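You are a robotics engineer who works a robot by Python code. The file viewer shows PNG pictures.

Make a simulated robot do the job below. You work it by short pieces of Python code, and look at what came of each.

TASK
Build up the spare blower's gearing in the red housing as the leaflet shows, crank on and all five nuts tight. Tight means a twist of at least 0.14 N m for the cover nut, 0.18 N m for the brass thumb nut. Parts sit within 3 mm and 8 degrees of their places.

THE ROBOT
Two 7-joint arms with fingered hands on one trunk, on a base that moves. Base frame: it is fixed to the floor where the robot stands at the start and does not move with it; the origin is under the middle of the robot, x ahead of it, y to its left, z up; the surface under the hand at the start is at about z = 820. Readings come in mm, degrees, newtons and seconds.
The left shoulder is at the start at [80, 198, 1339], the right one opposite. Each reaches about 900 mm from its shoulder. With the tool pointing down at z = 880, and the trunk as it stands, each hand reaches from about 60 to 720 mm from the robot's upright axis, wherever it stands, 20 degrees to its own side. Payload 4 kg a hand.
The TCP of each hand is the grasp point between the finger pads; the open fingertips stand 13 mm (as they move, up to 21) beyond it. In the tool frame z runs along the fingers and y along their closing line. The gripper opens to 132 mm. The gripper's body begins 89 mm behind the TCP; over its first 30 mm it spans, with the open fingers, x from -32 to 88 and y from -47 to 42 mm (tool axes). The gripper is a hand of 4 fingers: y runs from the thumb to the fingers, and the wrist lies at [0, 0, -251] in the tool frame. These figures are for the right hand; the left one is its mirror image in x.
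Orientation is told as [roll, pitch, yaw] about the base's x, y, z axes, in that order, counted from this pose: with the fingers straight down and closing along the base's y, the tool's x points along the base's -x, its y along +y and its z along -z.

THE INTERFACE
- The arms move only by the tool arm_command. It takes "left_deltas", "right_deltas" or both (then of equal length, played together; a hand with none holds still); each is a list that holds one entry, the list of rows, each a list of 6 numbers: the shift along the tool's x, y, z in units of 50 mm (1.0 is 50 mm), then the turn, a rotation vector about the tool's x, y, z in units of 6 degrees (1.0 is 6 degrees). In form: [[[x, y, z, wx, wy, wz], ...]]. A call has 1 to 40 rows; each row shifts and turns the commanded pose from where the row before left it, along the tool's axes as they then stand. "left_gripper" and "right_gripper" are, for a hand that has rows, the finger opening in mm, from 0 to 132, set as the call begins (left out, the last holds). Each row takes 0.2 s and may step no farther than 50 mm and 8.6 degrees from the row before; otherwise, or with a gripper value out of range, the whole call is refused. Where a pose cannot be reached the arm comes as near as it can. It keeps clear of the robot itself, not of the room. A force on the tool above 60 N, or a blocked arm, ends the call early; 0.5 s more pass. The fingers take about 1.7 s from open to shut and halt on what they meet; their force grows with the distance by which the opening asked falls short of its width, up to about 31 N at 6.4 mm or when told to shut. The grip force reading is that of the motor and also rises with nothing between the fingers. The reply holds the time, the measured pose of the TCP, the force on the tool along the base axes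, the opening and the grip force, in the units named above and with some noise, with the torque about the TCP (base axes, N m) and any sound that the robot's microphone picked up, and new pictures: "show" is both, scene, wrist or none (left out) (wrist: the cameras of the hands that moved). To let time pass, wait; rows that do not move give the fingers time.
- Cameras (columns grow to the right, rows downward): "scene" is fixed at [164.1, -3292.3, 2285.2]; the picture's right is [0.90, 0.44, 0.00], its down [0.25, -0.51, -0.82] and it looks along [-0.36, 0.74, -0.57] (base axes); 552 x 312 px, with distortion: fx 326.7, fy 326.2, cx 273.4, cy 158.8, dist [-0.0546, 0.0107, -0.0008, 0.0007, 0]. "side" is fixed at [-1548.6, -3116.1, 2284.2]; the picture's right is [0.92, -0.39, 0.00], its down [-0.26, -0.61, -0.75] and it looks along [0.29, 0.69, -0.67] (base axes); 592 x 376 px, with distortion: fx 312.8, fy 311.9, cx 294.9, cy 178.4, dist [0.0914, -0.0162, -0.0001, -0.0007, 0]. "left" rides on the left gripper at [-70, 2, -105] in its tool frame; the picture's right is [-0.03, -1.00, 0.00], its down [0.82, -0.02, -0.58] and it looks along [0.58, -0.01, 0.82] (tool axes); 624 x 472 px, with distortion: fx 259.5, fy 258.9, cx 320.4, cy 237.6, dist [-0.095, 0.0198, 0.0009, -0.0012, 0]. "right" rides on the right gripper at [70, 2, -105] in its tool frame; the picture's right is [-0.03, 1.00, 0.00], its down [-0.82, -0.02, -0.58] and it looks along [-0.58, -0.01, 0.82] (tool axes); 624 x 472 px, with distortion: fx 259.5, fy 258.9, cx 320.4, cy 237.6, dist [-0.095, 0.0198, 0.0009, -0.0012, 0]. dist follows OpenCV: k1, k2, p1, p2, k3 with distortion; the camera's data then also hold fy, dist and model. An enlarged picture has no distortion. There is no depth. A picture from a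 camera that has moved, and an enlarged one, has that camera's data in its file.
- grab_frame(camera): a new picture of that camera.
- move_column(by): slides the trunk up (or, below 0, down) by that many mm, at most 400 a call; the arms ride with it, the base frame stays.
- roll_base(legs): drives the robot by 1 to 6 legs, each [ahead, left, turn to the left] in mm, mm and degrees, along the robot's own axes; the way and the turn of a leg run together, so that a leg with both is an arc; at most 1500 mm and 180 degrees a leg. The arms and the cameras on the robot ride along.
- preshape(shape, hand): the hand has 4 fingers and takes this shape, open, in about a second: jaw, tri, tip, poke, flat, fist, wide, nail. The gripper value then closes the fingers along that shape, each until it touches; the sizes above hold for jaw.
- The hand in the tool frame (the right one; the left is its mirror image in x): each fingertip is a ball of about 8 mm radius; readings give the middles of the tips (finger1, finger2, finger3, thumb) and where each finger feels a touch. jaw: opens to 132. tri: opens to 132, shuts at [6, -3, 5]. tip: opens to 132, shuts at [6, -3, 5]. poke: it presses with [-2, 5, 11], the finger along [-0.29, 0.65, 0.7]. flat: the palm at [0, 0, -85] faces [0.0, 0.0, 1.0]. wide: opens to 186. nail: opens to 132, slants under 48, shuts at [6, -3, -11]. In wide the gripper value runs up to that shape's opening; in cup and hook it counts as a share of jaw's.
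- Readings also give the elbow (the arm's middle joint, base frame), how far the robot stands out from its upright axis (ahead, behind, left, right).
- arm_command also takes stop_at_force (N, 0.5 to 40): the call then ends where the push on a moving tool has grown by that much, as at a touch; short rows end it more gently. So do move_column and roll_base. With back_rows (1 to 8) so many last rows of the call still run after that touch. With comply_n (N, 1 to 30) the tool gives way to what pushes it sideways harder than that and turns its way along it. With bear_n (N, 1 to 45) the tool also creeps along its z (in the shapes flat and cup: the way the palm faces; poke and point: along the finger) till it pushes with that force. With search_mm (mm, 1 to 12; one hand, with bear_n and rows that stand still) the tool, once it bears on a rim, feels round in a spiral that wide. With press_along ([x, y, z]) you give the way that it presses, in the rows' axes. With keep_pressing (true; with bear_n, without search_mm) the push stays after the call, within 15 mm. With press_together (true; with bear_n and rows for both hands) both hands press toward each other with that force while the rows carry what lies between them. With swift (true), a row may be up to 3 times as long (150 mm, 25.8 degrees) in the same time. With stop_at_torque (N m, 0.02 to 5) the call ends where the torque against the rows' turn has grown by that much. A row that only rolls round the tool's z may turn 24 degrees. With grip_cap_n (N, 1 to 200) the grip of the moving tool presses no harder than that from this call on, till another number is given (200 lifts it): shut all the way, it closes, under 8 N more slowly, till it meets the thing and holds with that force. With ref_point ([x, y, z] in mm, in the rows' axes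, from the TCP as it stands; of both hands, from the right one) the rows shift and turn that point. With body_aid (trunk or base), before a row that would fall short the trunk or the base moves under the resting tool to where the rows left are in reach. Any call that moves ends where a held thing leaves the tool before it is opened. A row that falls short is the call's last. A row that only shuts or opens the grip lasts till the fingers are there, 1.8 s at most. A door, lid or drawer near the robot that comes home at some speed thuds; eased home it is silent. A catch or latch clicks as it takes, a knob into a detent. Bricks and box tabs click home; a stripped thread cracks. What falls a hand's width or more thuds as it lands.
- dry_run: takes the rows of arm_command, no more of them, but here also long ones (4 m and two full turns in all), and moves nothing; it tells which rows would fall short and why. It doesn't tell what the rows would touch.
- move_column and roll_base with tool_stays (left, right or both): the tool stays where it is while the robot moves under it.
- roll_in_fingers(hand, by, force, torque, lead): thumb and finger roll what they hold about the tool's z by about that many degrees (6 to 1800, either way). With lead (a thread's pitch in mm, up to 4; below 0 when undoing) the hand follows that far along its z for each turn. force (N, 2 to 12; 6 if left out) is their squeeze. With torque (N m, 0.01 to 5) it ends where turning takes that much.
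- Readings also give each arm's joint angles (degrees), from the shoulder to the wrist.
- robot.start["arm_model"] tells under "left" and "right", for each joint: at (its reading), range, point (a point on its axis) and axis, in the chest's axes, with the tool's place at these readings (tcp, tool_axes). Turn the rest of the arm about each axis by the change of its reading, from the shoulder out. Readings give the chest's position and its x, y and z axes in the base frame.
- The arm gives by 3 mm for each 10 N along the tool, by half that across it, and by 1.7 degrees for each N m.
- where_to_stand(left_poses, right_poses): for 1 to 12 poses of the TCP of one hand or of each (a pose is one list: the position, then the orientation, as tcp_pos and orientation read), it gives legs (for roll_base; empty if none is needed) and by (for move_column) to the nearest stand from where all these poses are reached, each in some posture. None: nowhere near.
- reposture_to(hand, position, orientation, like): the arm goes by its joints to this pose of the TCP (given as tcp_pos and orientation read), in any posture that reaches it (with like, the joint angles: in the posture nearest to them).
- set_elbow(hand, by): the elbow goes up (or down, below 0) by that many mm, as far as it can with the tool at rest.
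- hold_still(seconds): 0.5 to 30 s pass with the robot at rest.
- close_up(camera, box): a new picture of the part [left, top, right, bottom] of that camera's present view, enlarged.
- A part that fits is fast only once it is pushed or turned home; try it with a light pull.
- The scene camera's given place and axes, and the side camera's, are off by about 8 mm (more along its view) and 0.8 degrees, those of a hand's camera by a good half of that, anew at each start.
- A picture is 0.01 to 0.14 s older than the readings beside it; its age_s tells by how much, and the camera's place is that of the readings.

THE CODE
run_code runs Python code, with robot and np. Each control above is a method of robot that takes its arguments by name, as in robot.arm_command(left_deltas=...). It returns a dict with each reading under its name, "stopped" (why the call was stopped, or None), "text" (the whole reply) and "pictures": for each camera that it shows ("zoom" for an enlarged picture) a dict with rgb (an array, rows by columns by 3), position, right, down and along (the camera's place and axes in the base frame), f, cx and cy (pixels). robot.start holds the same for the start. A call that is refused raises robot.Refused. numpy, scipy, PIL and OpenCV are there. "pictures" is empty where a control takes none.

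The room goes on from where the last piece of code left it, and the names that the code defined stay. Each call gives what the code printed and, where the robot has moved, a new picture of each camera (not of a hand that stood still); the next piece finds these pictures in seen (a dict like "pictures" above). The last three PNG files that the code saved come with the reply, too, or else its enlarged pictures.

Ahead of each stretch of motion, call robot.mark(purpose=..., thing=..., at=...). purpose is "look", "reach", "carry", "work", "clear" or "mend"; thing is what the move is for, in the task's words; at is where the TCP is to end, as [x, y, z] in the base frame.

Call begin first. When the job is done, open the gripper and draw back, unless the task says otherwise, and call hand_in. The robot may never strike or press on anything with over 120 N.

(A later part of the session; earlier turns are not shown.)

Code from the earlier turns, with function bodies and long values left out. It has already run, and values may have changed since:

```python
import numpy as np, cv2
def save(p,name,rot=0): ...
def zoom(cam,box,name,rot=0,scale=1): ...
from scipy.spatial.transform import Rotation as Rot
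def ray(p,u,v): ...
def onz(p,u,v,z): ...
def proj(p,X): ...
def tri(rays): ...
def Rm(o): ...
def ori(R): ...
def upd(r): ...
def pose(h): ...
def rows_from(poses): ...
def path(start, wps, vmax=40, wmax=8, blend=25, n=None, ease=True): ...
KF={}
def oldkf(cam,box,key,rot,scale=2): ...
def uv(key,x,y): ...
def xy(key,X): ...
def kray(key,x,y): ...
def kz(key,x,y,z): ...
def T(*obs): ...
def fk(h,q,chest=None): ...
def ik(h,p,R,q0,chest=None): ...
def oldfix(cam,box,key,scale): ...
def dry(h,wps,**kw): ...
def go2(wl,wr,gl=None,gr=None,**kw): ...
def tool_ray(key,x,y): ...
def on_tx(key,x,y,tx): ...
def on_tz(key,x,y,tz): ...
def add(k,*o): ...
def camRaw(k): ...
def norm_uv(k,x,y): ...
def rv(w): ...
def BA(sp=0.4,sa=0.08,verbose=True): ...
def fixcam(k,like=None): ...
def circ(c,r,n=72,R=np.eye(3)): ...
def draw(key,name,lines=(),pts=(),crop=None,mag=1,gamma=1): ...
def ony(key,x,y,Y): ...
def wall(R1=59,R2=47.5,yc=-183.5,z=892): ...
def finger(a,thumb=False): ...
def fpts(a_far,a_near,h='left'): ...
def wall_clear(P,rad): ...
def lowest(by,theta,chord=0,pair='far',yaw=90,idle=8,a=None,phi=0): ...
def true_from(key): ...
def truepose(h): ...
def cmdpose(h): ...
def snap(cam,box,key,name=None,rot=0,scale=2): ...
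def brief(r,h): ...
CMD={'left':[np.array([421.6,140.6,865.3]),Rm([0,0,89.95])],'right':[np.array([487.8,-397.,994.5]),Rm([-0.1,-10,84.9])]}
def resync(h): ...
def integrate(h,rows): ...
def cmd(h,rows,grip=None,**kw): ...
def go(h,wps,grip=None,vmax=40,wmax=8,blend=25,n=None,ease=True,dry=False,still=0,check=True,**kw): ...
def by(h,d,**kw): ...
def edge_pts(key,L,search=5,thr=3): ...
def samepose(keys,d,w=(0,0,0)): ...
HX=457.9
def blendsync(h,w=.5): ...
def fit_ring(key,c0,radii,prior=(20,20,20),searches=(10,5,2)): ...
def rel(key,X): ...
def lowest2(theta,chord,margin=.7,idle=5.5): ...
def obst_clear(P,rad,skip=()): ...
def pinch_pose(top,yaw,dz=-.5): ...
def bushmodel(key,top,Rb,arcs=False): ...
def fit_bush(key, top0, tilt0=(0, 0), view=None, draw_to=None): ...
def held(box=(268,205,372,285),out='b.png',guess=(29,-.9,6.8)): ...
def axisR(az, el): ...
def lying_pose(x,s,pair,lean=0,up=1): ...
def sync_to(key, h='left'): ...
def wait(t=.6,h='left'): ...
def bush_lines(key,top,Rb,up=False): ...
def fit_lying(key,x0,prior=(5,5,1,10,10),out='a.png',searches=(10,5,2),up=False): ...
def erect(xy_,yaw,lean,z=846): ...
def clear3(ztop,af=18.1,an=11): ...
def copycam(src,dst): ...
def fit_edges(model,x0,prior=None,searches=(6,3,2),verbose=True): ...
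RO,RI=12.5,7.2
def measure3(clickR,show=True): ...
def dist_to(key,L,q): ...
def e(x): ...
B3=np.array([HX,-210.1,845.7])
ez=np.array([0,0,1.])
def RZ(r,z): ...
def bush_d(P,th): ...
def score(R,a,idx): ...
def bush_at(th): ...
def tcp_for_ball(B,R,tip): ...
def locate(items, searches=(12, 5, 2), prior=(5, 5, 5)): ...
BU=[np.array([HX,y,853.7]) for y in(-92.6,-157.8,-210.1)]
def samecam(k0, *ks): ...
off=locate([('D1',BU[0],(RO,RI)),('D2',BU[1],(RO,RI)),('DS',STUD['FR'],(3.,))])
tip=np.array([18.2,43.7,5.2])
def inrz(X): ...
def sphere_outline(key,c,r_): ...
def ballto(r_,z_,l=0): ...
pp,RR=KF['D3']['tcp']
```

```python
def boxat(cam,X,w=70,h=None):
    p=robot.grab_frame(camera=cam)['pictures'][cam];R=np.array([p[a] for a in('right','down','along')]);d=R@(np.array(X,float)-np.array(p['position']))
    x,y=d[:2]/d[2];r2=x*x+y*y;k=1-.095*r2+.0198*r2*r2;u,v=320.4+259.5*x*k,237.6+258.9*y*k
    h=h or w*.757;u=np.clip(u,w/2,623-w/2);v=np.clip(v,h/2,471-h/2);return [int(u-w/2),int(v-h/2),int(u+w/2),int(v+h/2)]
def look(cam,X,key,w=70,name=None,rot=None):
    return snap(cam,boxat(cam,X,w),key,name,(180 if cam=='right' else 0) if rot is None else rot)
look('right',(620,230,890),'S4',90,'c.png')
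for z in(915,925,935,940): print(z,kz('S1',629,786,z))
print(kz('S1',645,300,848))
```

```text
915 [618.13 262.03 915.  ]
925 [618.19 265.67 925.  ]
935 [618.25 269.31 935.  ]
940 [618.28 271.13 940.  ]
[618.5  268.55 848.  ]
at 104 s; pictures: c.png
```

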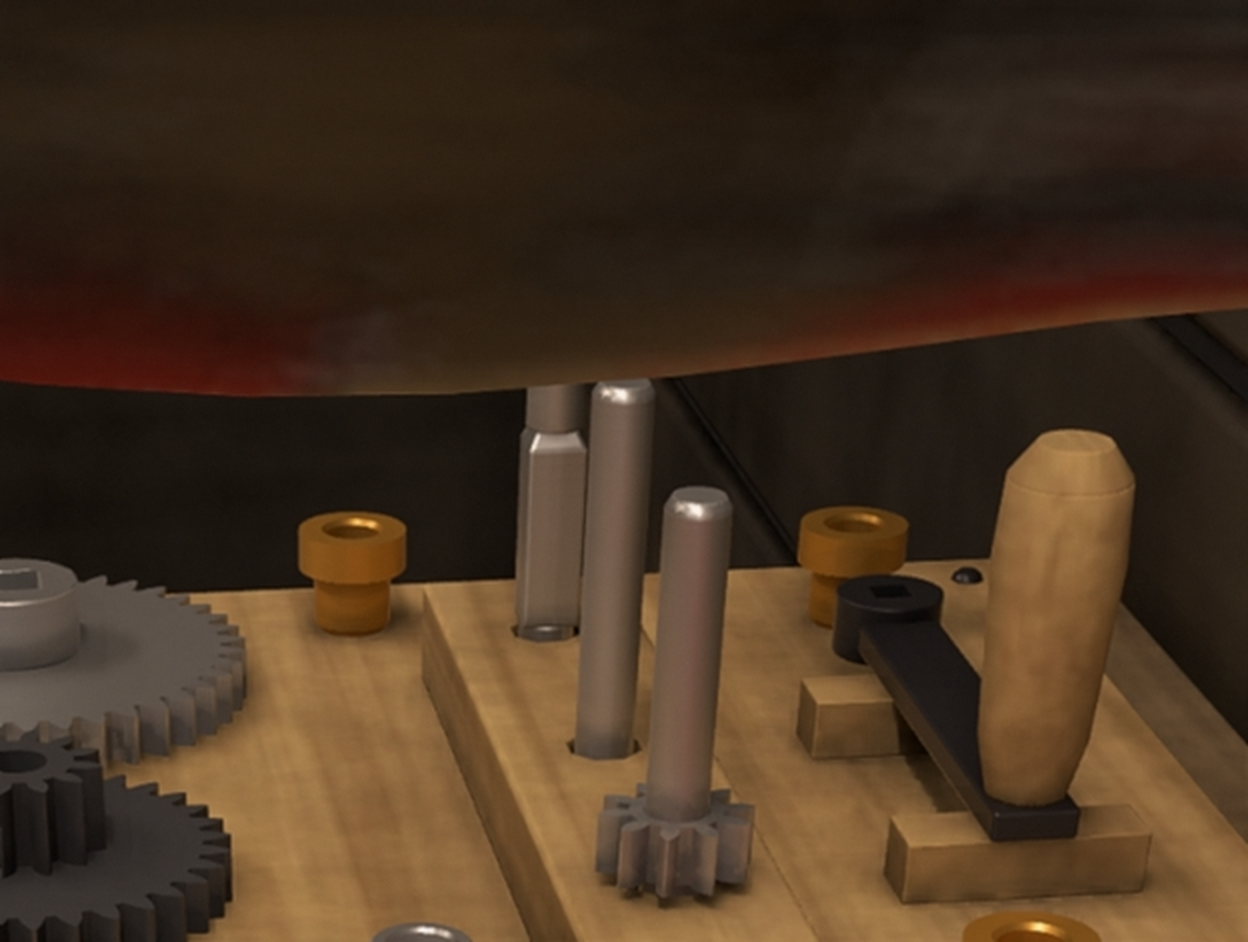

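```python
def ony_(key,x,y,Y):
    o,d=kray(key,x,y);return o+d*(Y-o[1])/d[1]
yc=268.6
for nm,x,y,dy in [('sq bottom',648,210,6),('sq top L',530,352,6),('sq top R',754,354,6),('journal top',635,497,6),('small sq bottom L',551,540,4.25),('small sq bottom R',720,541,4.25),('small sq top L',546,603,4.25),('small top R',720,605,4.25),('top',629,786,0),('thr L',561,772,0),('thr R',697,772,0),('jL',513,610,0),('jR',758,610,0)]: print(nm,ony_('S1',x,y,yc+dy))
print('sq top',T(('S1',641,353),('S4',548,432)))
print('plain top',T(('S2',622,396),('S4',623,383)),'pinion top',T(('S2',618,866),('S4',699,495)))
print('plain hole',kz('S2',630,95,848),kz('S4',605,745,848),T(('S2',630,95),('S4',605,745)))
print('E',T(('S2',999,713),('S4',1032,935)))
```

```text
sq bottom [618.64 274.6  851.87]
sq top L [612.57 274.6  885.34]
sq top R [624.39 274.6  885.02]
journal top [618.29 274.6  911.34]
small sq bottom L [614.36 272.85 912.34]
small sq bottom R [622.31 272.85 912.09]
small sq top L [614.38 272.85 921.76]
small top R [622.2  272.85 921.67]
top [618.24 268.6  933.05]
thr L [615.27 268.6  931.46]
thr R [621.18 268.6  931.22]
jL [612.43 268.6  909.33]
jR [624.28 268.6  908.77]
sq top (array([618.05, 274.75, 885.53]), [0.38, 0.38])
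plain top (array([617.91, 199.33, 913.65]), [0.14, 0.14]) pinion top (array([618.03, 129.36, 913.77]), [0.07, 0.07])
plain hole [618.38 198.83 848.  ] [618.45 199.58 848.  ] (array([618.35, 198.95, 848.22]), [0.03, 0.03])
E (array([677.17,  92.16, 849.31]), [0.35, 0.35])
at 104 s; pictures: none, as the robot has not moved
```

```python
R90=Rm([0,0,90])
def goto_rel(key,X,tool_pt,R=None,h='left'):
    # commanded position that brings tool_pt onto X, X as measured in picture key (taken at the present standstill)
    R=CMD[h][1] if R is None else R
    return CMD[h][0]+(np.array(X,float)-R@np.array(tool_pt,float)-KF[key]['tcp'][0])
p=goto_rel('S1',(618.3,268.8,905),(-18,0.2,5));print(p)
go('left',[(p+[0,0,40],None),(p,None)],vmax=25,blend=8,still=2)
snap('left',[268,140,372,230],'S5');pp,RR=KF['S5']['tcp']
c=fit_ring('S5',np.array([618.3,268.8,933.]),(2.0,),prior=(5,5,.3),searches=(25,8,3))
print('top in tool',RR.T@(c-pp))
draw('S5','a.png',[circ(c,2),circ(c-[0,0,21],6)],gamma=.7)
```

```text
[617.23 250.63 910.39]
t 106.0 stop: None | left [618.3, 249.6, 909.1] [-0.1, -0.1, 89.6] F [0.4, -0.2, -0.1] T [0.03, -0.02, -0.01] w 31.9 gf 0.0
   > left_mean force: [-0.17, -0.12, -0.09]
   > right_mean force: [-0.17, -0.16, 0.25]
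   cmd [617.23 250.63 910.39] [ 0.  0. 90.] cam [616.16 250.54 910.09] tips [[-18.3, 24.2, 5.0], [18.1, 24.3, 4.5], [17.3, -24.3, 4.9], [-17.6, -23.6, 4.8]]
   fit [617.3  267.44 933.36] inliers 72 / 73
top in tool [-17.02  -1.   -23.2 ]
at 106 s; pictures: scene, left, side, a.png
```

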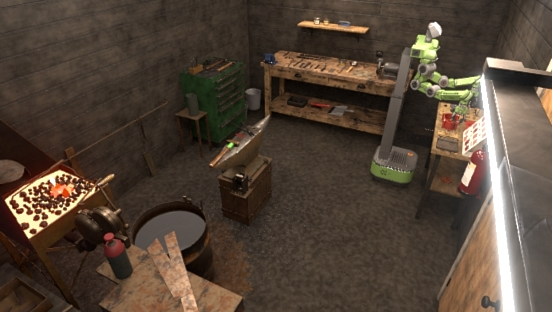

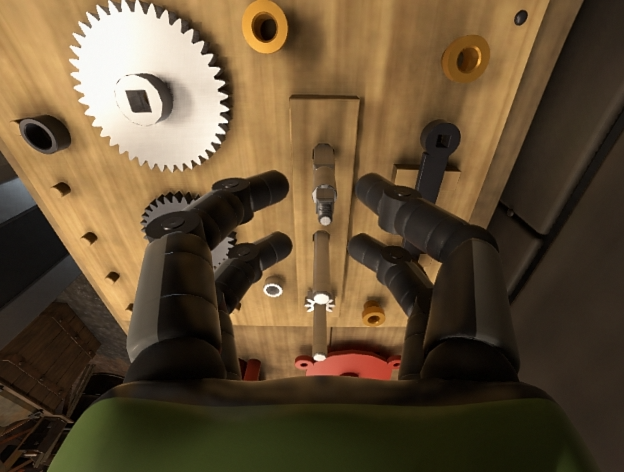

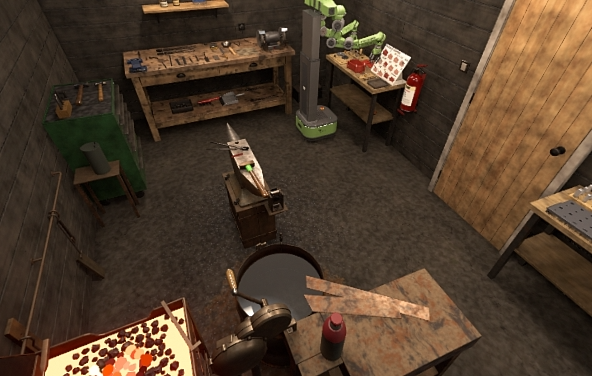

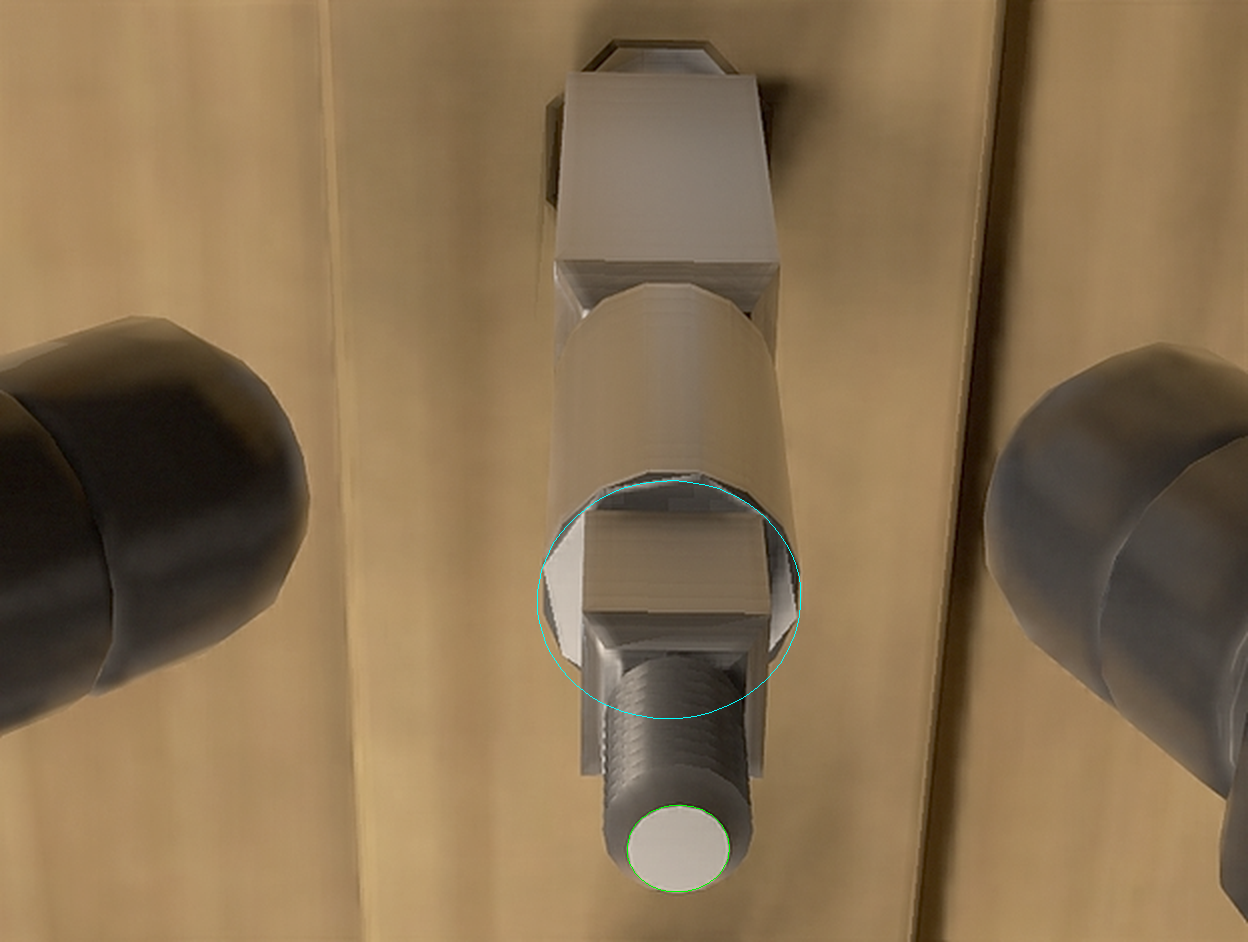

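```python
by('left',(0.8,-0.3,0),n=1,still=5,grip=0,grip_cap_n=9)
robot.mark(purpose='carry',thing='crank shaft',at=[458,-110.6,912])
by('left',(0,0,36),vmax=12,still=1)
snap('left',[268,115,372,230],'S5','a.png')
look('right',(618,269,870),'S4',80,'b.png');
```

```text
t 108.2 stop: None | left [619.2, 250.5, 911.0] [-0.1, -0.1, 89.6] F [-0.9, -0.1, 0.0] T [-0.02, -0.02, 0.01] w 3.0 gf 9.2
   > left_mean force: [0.02, -0.14, 0.21]
   > left_touch: [[-17.1, 7.5, 5.0], -, -, [-18.1, -5.2, 5.1]]
   > right_mean force: [0.23, 0.02, -0.11]
   cmd [618.03 250.33 910.39] [ 0.  0. 90.] cam [618.14 250.63 910.46] tips [[-18.4, 12.0, 5.4], [17.7, 6.6, 4.4], [18.0, -3.6, 4.5], [-18.5, -9.8, 5.5]]
t 109.7 stop: None | left [617.5, 250.0, 946.6] [-0.1, -0.1, 89.6] F [-0.4, 0.7, -1.0] T [-0.01, 0.04, 0.02] w 3.0 gf 9.6
   > left_touch: [[-17.8, 7.2, 4.9], -, -, [-17.7, -5.0, 5.0]]
   cmd [618.03 250.33 946.39] [ 0.  0. 90.] cam [618.27 250.93 945.35] tips [[-18.4, 12.0, 5.4], [17.7, 6.6, 4.4], [18.0, -3.6, 4.5], [-18.5, -9.8, 5.5]]
at 110 s; pictures: scene, left, side, a.png, b.png
```

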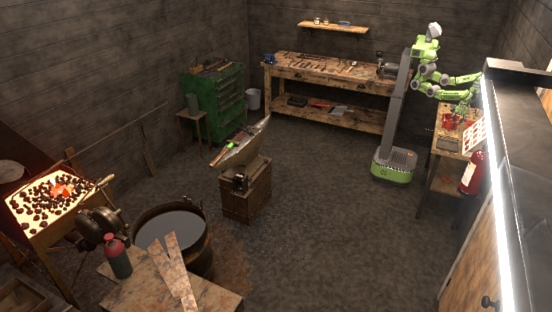

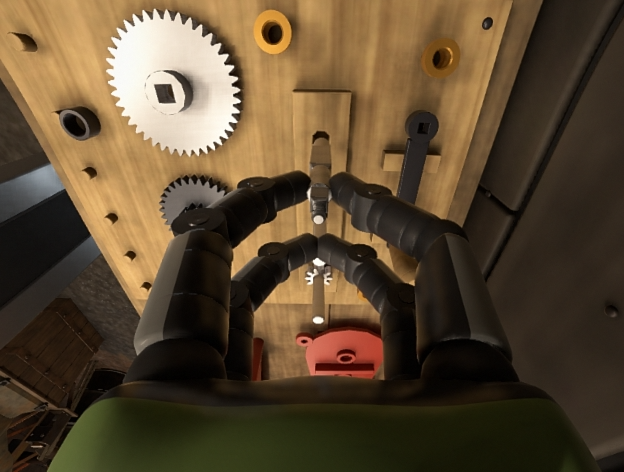

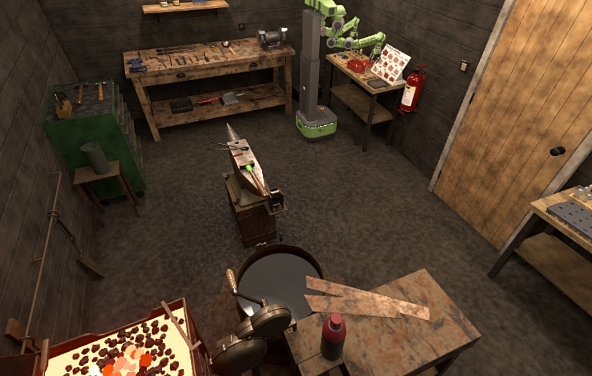

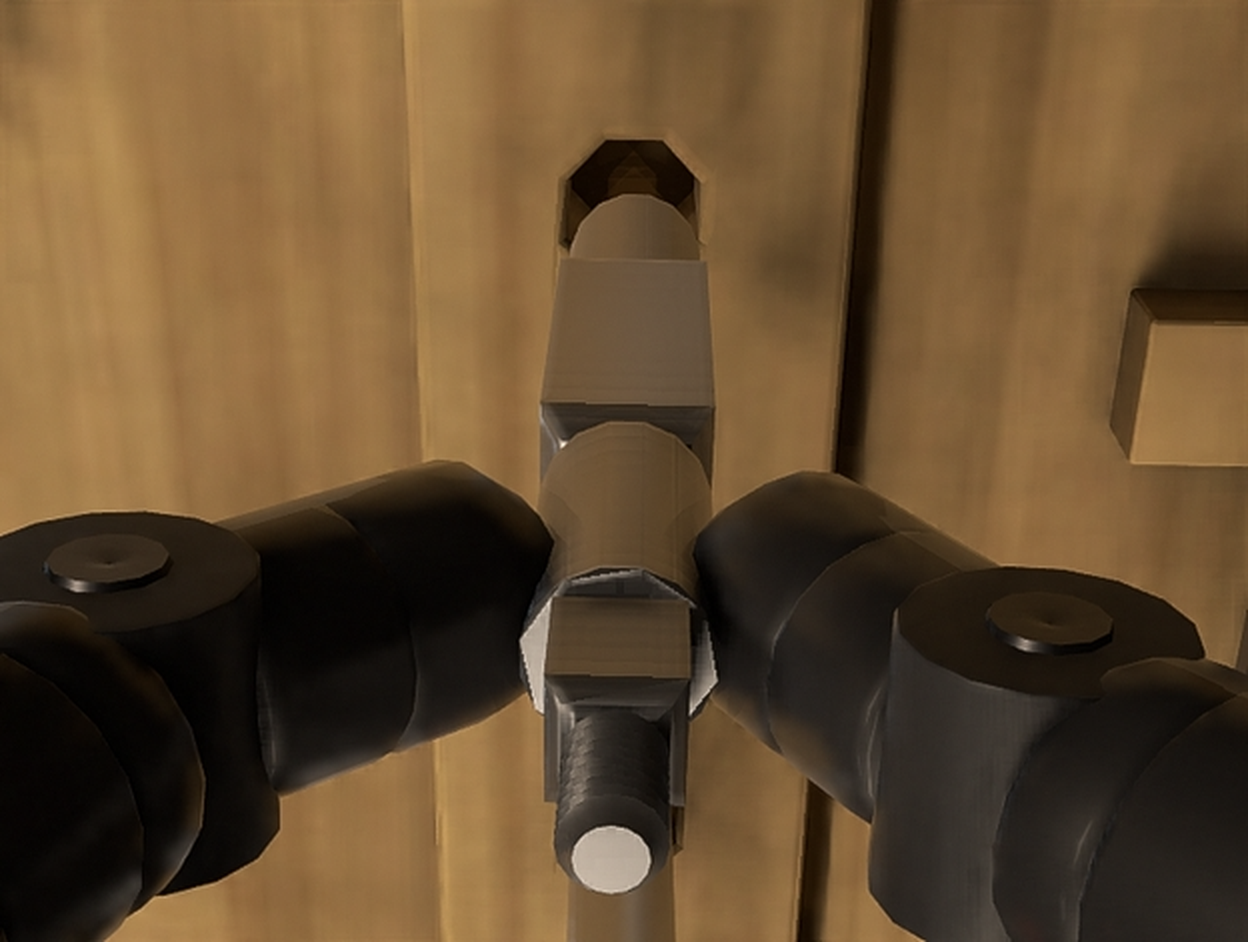

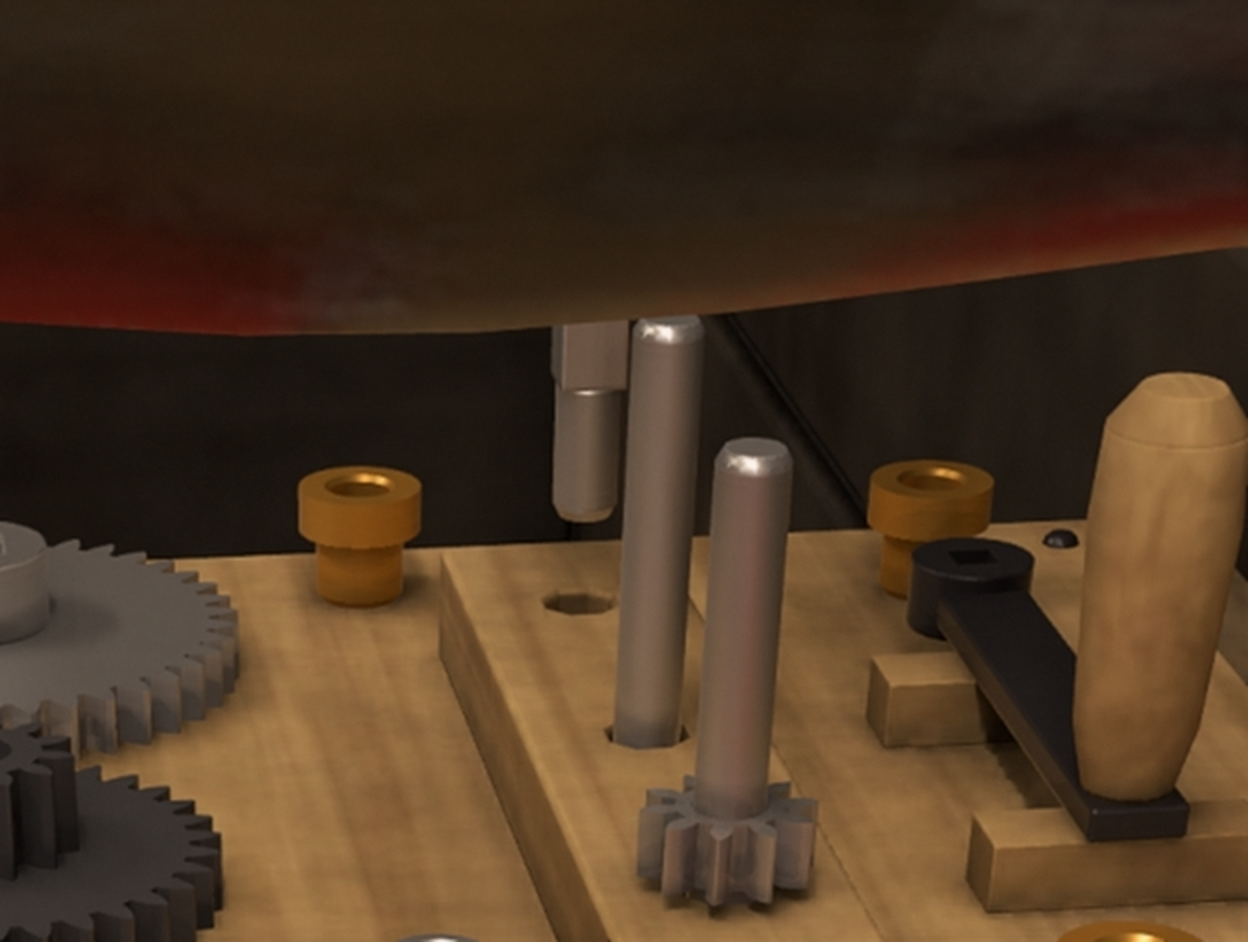

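```python
pp,RR=KF['S5']['tcp']
def tool_on_z(key,x,y,tz):
    pp,RR=KF[key]['tcp'];o,d=kray(key,x,y);o=RR.T@(o-pp);d=RR.T@d;return o+d*(tz-o[2])/d[2]
print('top',tool_on_z('S5',611,860,-23),'bottom near edge',tool_on_z('S5',634,195,79.5))
print('bottom from right',ony_('S4',584,516,268.6),pp)
go('left',[((605,245,990),None),((560,170,1012),None),((462,-90,1012),None),((HX,-110.6,990),None),((HX,-110.6,948),None)],vmax=42,blend=22,still=3)
snap('left',[280,115,360,200],'S5')
look('right',(HX,-92.6,865),'S4',60)
draw('S5','a.png',[circ(BU[0],RO),circ(BU[0],RI)],gamma=.7);draw('S4','b.png',[circ(BU[0],RO),circ(BU[0],RI)],gamma=.7)
```

```text
top [-17.45   1.77 -23.  ] bottom near edge [-22.85  -0.13  79.5 ]
bottom from right [617.77 268.6  863.35] [618.27 250.93 945.35]
t 113.8 stop: None | left [455.7, -111.6, 949.5] [-0.1, -0.1, 89.6] F [0.8, 0.0, -0.2] T [-0.03, 0.02, -0.02] w 2.8 gf 9.1
   > left_mean force: [0.18, -0.1, -1.09]
   > left_touch: [[-17.9, 7.3, 4.4], -, -, [-18.3, -4.8, 4.9]]
   > right_mean force: [-0.3, -0.17, -0.12]
   cmd [ 457.9 -110.6  948. ] [ 0.  0. 90.] cam [ 456.4  -111.02  948.88] tips [[-18.4, 12.0, 5.4], [17.7, 6.6, 4.4], [18.0, -3.6, 4.5], [-18.5, -9.8, 5.5]]
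at 114 s; pictures: scene, left, side, a.png, b.png
```

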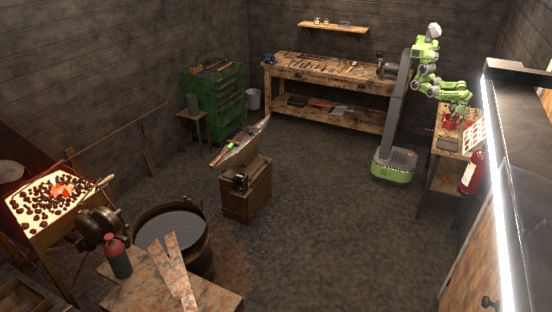

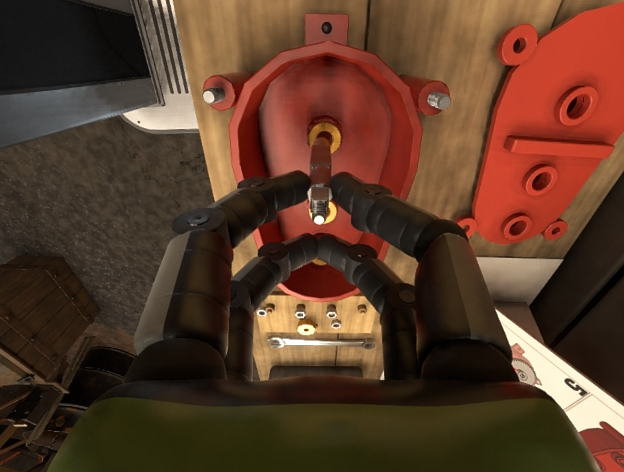

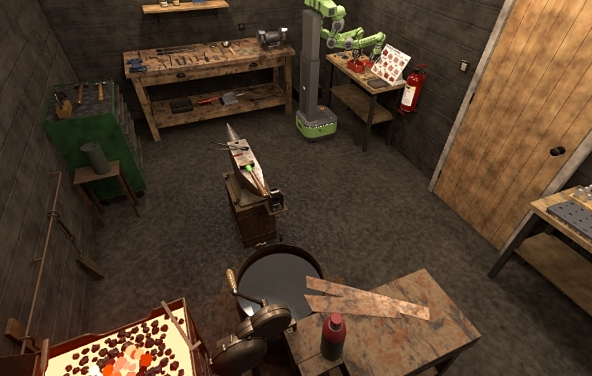

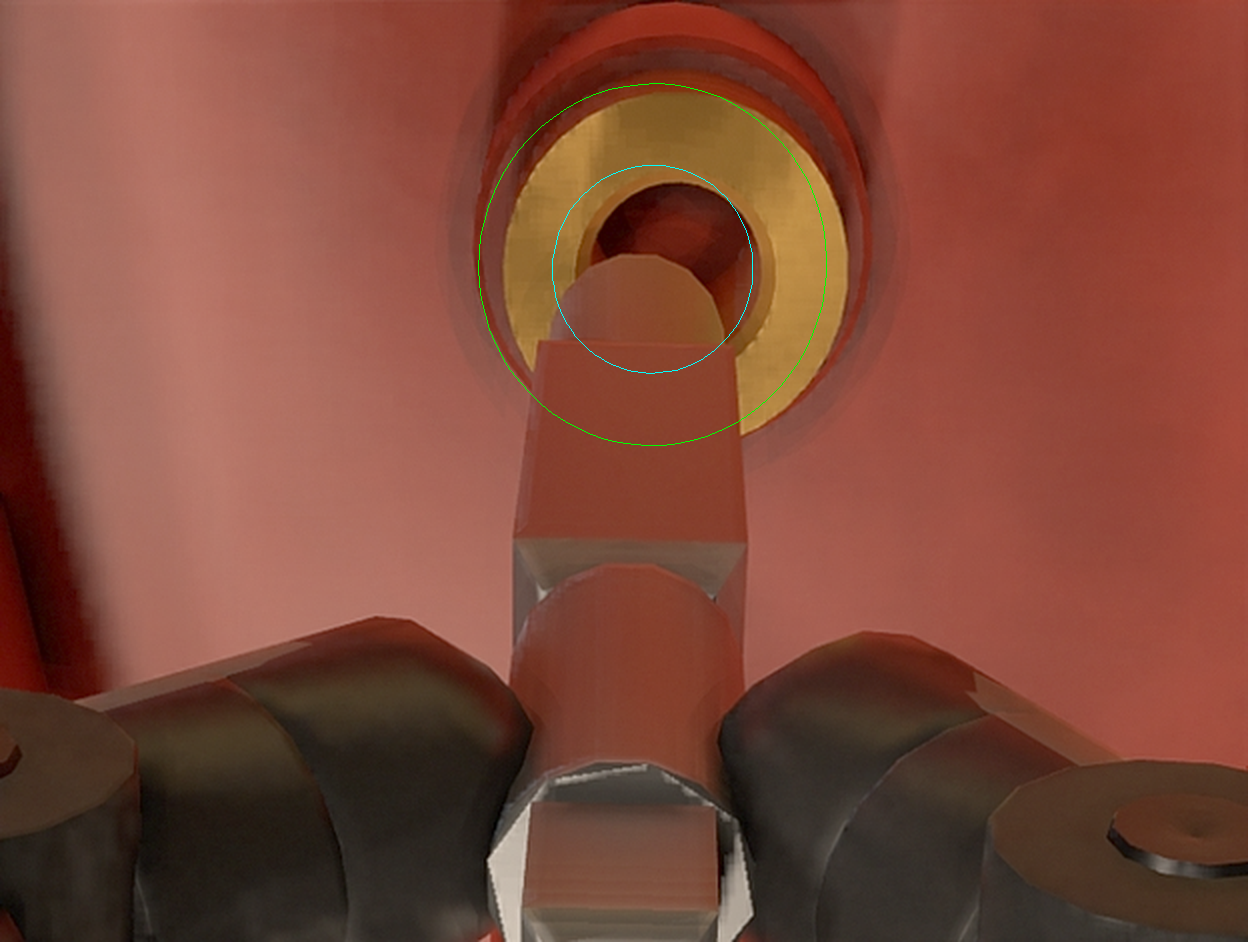

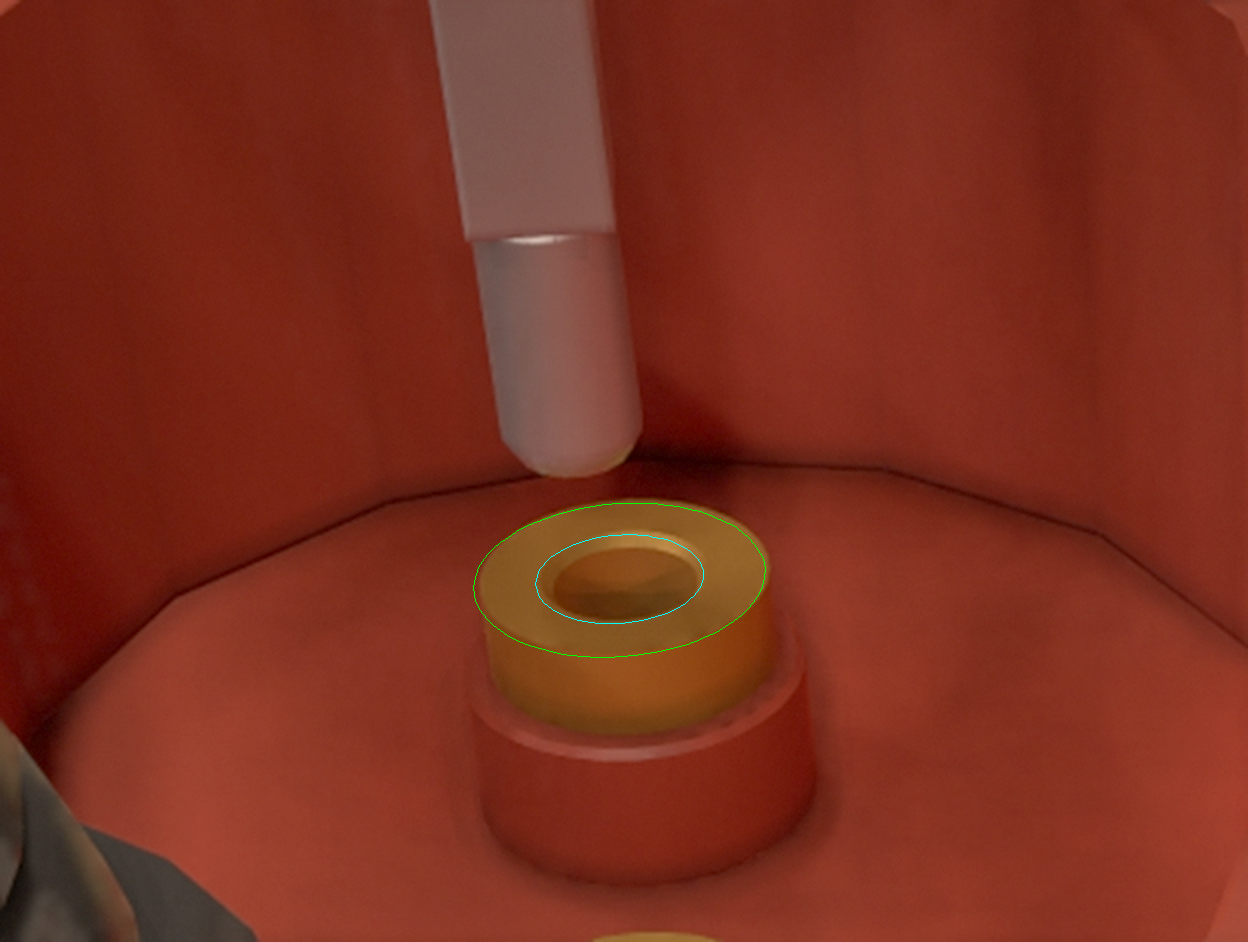

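```python
bL=fit_ring('S5',kz('S5',676,272,853.7),(RO,RI),prior=(5,5,.02),searches=(6,3,2))
bR=fit_ring('S4',BU[0],(RO,RI),prior=(5,5,.02),searches=(6,3,2))
pp,RR=KF['S5']['tcp'];e_=tool_on_z('S5',637,254,79.5)+[6,0,0];eL=pp+RR@e_
print('left: end-bush',eL-bL,'tool',e_)
eR=ony_('S4',571,430,bR[1]+(eL-bL)[1]);print('right: end-bush',eR-bR)
top_=np.array([-17.45,1.77,-23]);ax=RR@(top_-e_);ax/=np.linalg.norm(ax);print('axis',ax)
def plumb(ax): w=np.cross(ax,ez);return Rot.from_rotvec(w).as_matrix()
d=eL-bL;Rn=plumb(ax)@CMD['left'][1];end_cmd=CMD['left'][0]+CMD['left'][1]@e_
tgt=end_cmd-d   # commanded place of the shaft end at the flange top
print(ori(Rn),tgt+[0,0,4]-Rn@e_)
go('left',[(tgt+[0,0,6]-Rn@e_,Rn)],n=2,still=2)
snap('left',[280,115,360,200],'S5');look('right',(HX,-92.6,865),'S4',60)
bL=fit_ring('S5',KF['S5']['tcp'][0]+KF['S5']['tcp'][1]@e_-[0,0,6]*ez*1,(RO,),prior=(5,5,.02),searches=(15,6,2))
draw('S5','a.png',[circ(bL,RO),circ(bL,RI)],gamma=.7);draw('S4','b.png',[circ(bR,RO),circ(bR+[0,0,6],6)],gamma=.7)
```

```text
fit [459.52 -92.95 853.69] inliers 91 / 106
   fit [458.29 -91.91 853.7 ] inliers 116 / 131
left: end-bush [-3.03 -0.45 15.78] tool [-17.24  -0.07  79.5 ]
right: end-bush [-2.98 -0.45 14.27]
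axis [-0.02 -0.    1.  ]
[ 0.99  0.15 90.  ] [ 462.3  -109.93  936.26]
t 114.9 stop: None | left [461.4, -110.0, 939.2] [0.7, 0.2, 89.4] F [-0.1, 0.1, -0.5] T [-0.02, 0.02, -0.01] w 2.8 gf 9.0
   > left_mean force: [0.05, -0.1, -1.1]
   > left_touch: [[-17.7, 7.2, 5.8], -, -, [-17.5, -5.4, 4.6]]
   > right_mean force: [-0.01, -0.29, 0.28]
   cmd [ 462.3  -109.93  938.26] [ 0.99  0.15 90.  ] cam [ 460.44 -109.14  939.46] tips [[-18.4, 12.0, 5.4], [17.7, 6.6, 4.4], [18.0, -3.6, 4.5], [-18.5, -9.8, 5.5]]
   fit [458.69 -92.43 853.94] inliers 50 / 58
at 115 s; pictures: scene, left, side, a.png, b.png
```

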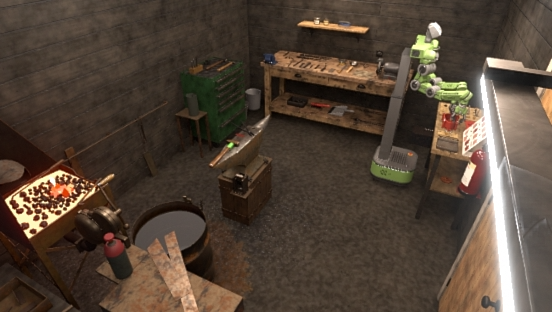

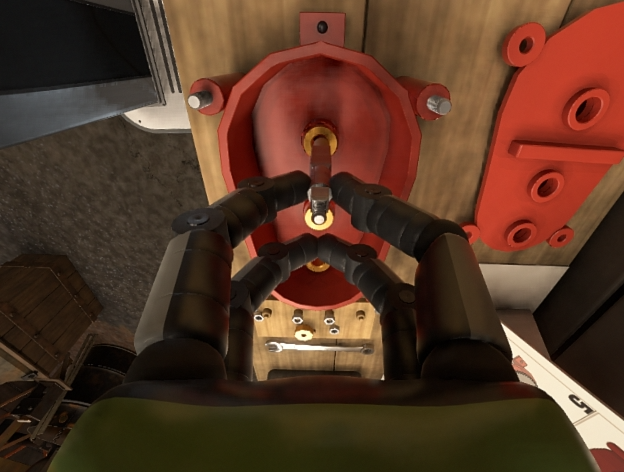

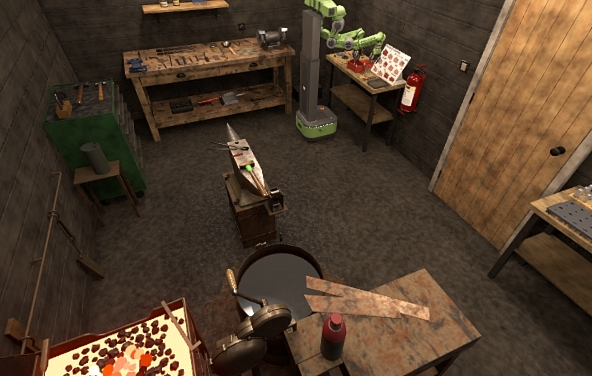

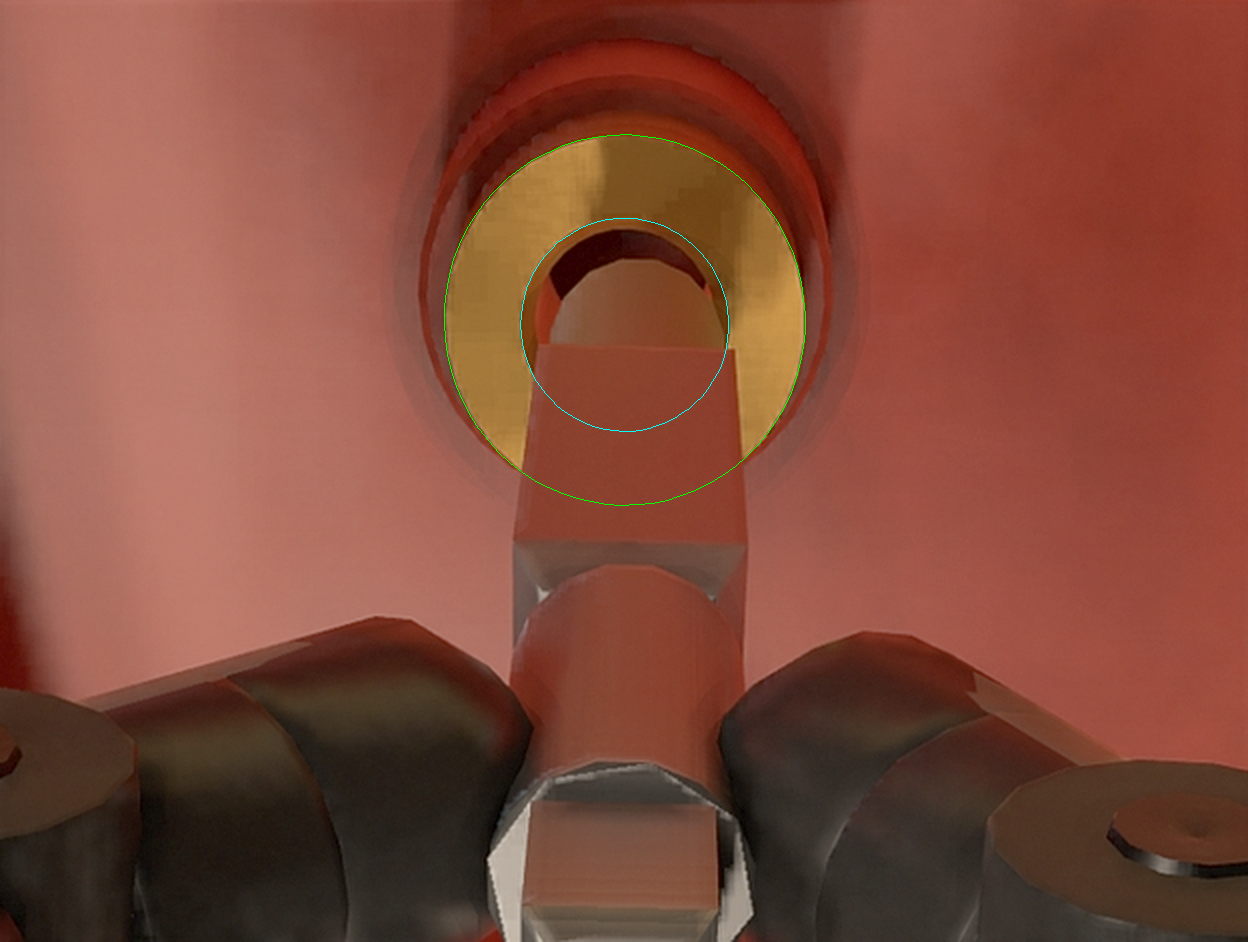

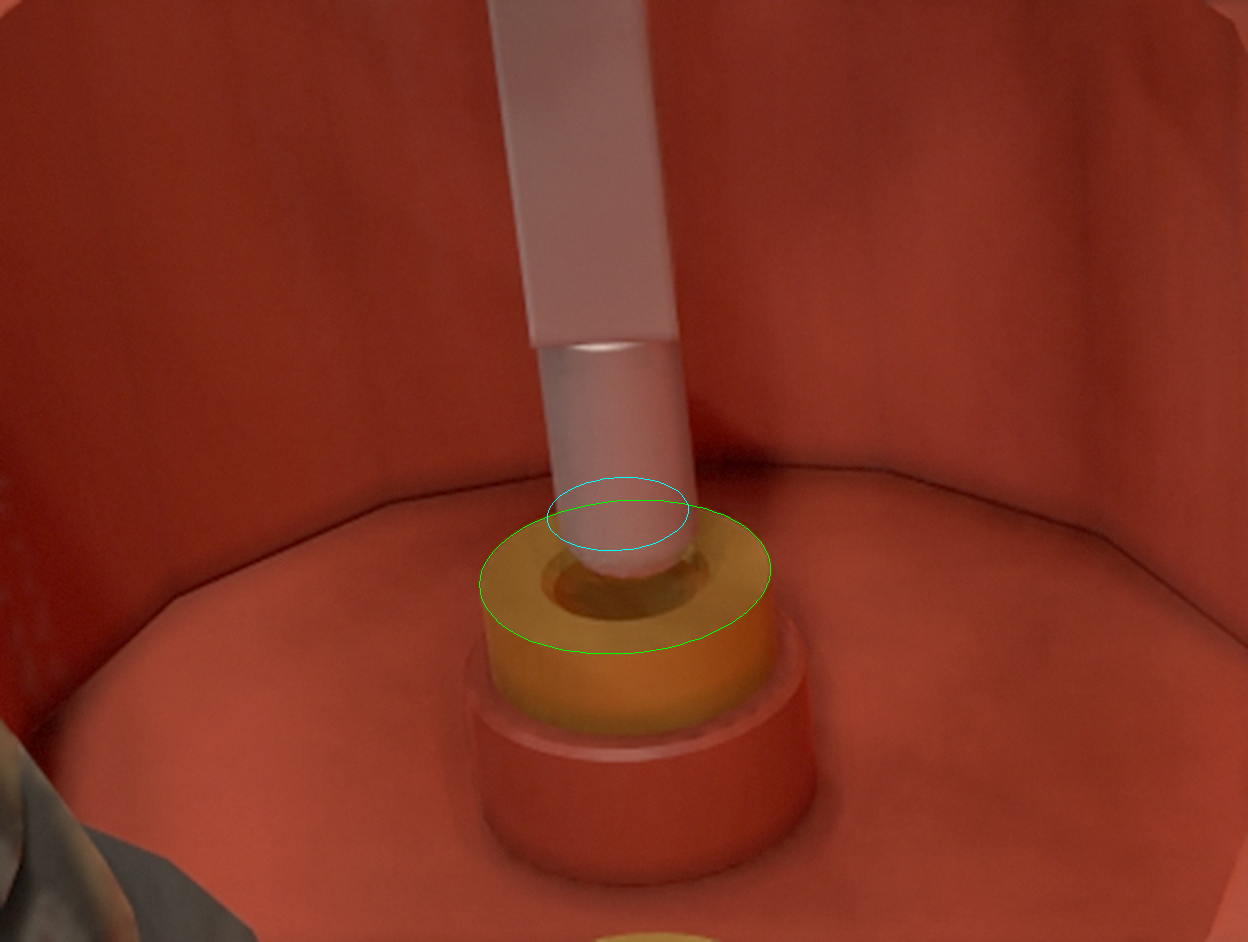

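```python
go('left',[(CMD['left'][0]+[-0.6,0.1,-3],None),(CMD['left'][0]+[-0.6,0.1,-28],None)],vmax=5,blend=1,stop_at_force=4)
look('right',(HX,-92.6,865),'S4',60,'b.png');
```

```text
t 117.2 stop: stopped in row 8 (left hand): the force on the tool changed by as much as was asked; the commanded pose now lies on the row's line, as far along as the tool got | left [460.6, -110.6, 914.0] [0.7, 0.1, 89.4] F [-0.3, 0.6, 1.3] T [0.04, -0.01, -0.02] w 2.6 gf 8.6
   > left_touch: [[-18.5, 6.8, 5.2], -, -, [-17.5, -5.2, 5.8]]
   > stopped in row 8 (left hand): the force on the tool changed by as much as was asked; the commanded pose now lies on the row's line, as far along as the tool got
   resynced
   cmd [ 460.49 -109.99  914.23] [ 0.7  0.1 89.4] cam [ 460.22 -108.57  914.78] tips [[-18.4, 12.0, 5.4], [17.7, 6.6, 4.4], [18.0, -3.6, 4.5], [-17.4, -11.0, 6.0]]
at 117 s; pictures: scene, left, side, b.png
```

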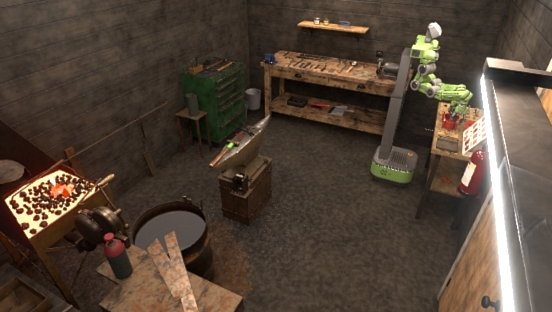

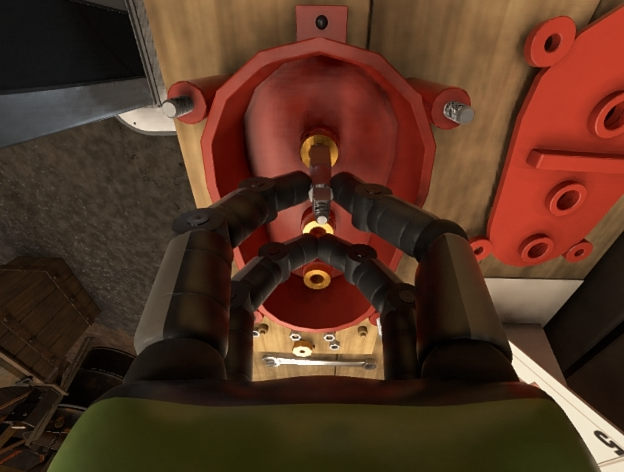

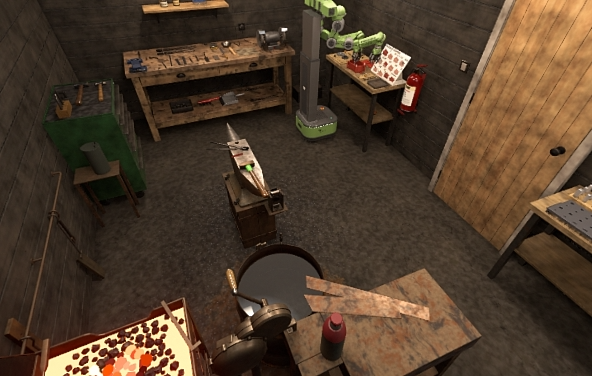

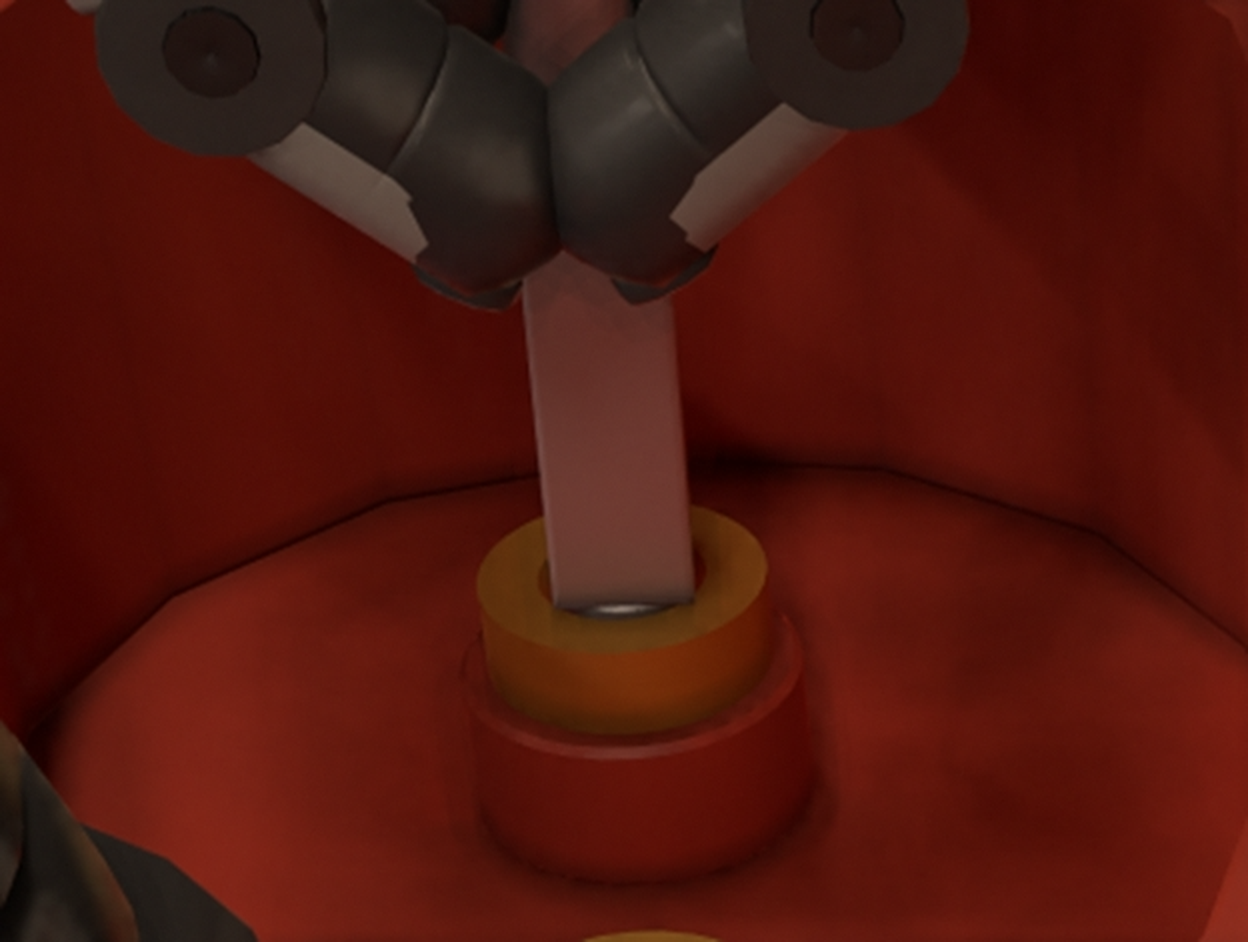

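```python
robot.mark(purpose='clear',thing='crank shaft',at=[460,-110,960])
cmd('left',[[0.]*6]*1,32)
robot.mark(purpose='reach',thing='plain shaft',at=[618,181,910])
go('left',[((460,-110,958),R90),((500,-30,975),None),((612,165,965),None),((618.2,181,945),None),((618.2,181,910),None)],vmax=44,blend=18,still=3)
snap('left',[280,150,360,225],'S5');pp,RR=KF['S5']['tcp']
c=fit_ring('S5',np.array([618.2,199.1,913.7]),(4.7,),prior=(5,5,.05),searches=(25,8,3))
print('top in tool',RR.T@(c-pp))
draw('S5','a.png',[circ(c,4.7),circ(c-[0,0,1.5],6)],gamma=.7)
look('right',(HX,-92.6,895),'S4',90,'b.png');
```

```text
t 118.5 stop: None | left [459.8, -109.6, 914.4] [0.7, 0.1, 89.4] F [-0.3, 0.0, 0.2] T [0.02, -0.01, 0.0] w 33.1 gf 0.1
   > left_mean force: [-0.08, 0.09, 0.76]
   > right_mean force: [0.0, 0.04, 0.01]
   cmd [ 460.49 -109.99  914.23] [ 0.7  0.1 89.4] cam [ 459.15 -108.31  914.14] tips [[-18.3, 24.2, 4.8], [18.2, 22.7, 5.6], [17.6, -23.6, 5.1], [-17.9, -24.1, 4.9]]
t 121.6 stop: None | left [616.8, 181.8, 909.5] [0.5, -0.1, 90.3] F [0.0, 0.2, 0.0] T [-0.01, 0.01, 0.0] w 33.7 gf 0.1
   > left_mean force: [0.1, -0.1, 0.26]
   > right_mean force: [0.05, 0.08, 0.19]
   cmd [618.2 181.  910. ] [ 0.  0. 90.] cam [616.77 182.07 909.61] tips [[-18.3, 24.2, 4.8], [17.5, 24.0, 5.6], [18.5, -24.3, 5.2], [-17.9, -24.1, 4.9]]
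   fit [618.47 197.51 913.7 ] inliers 24 / 58
top in tool [-15.44  -1.78  -4.06]
at 122 s; pictures: scene, left, side, a.png, b.png
```

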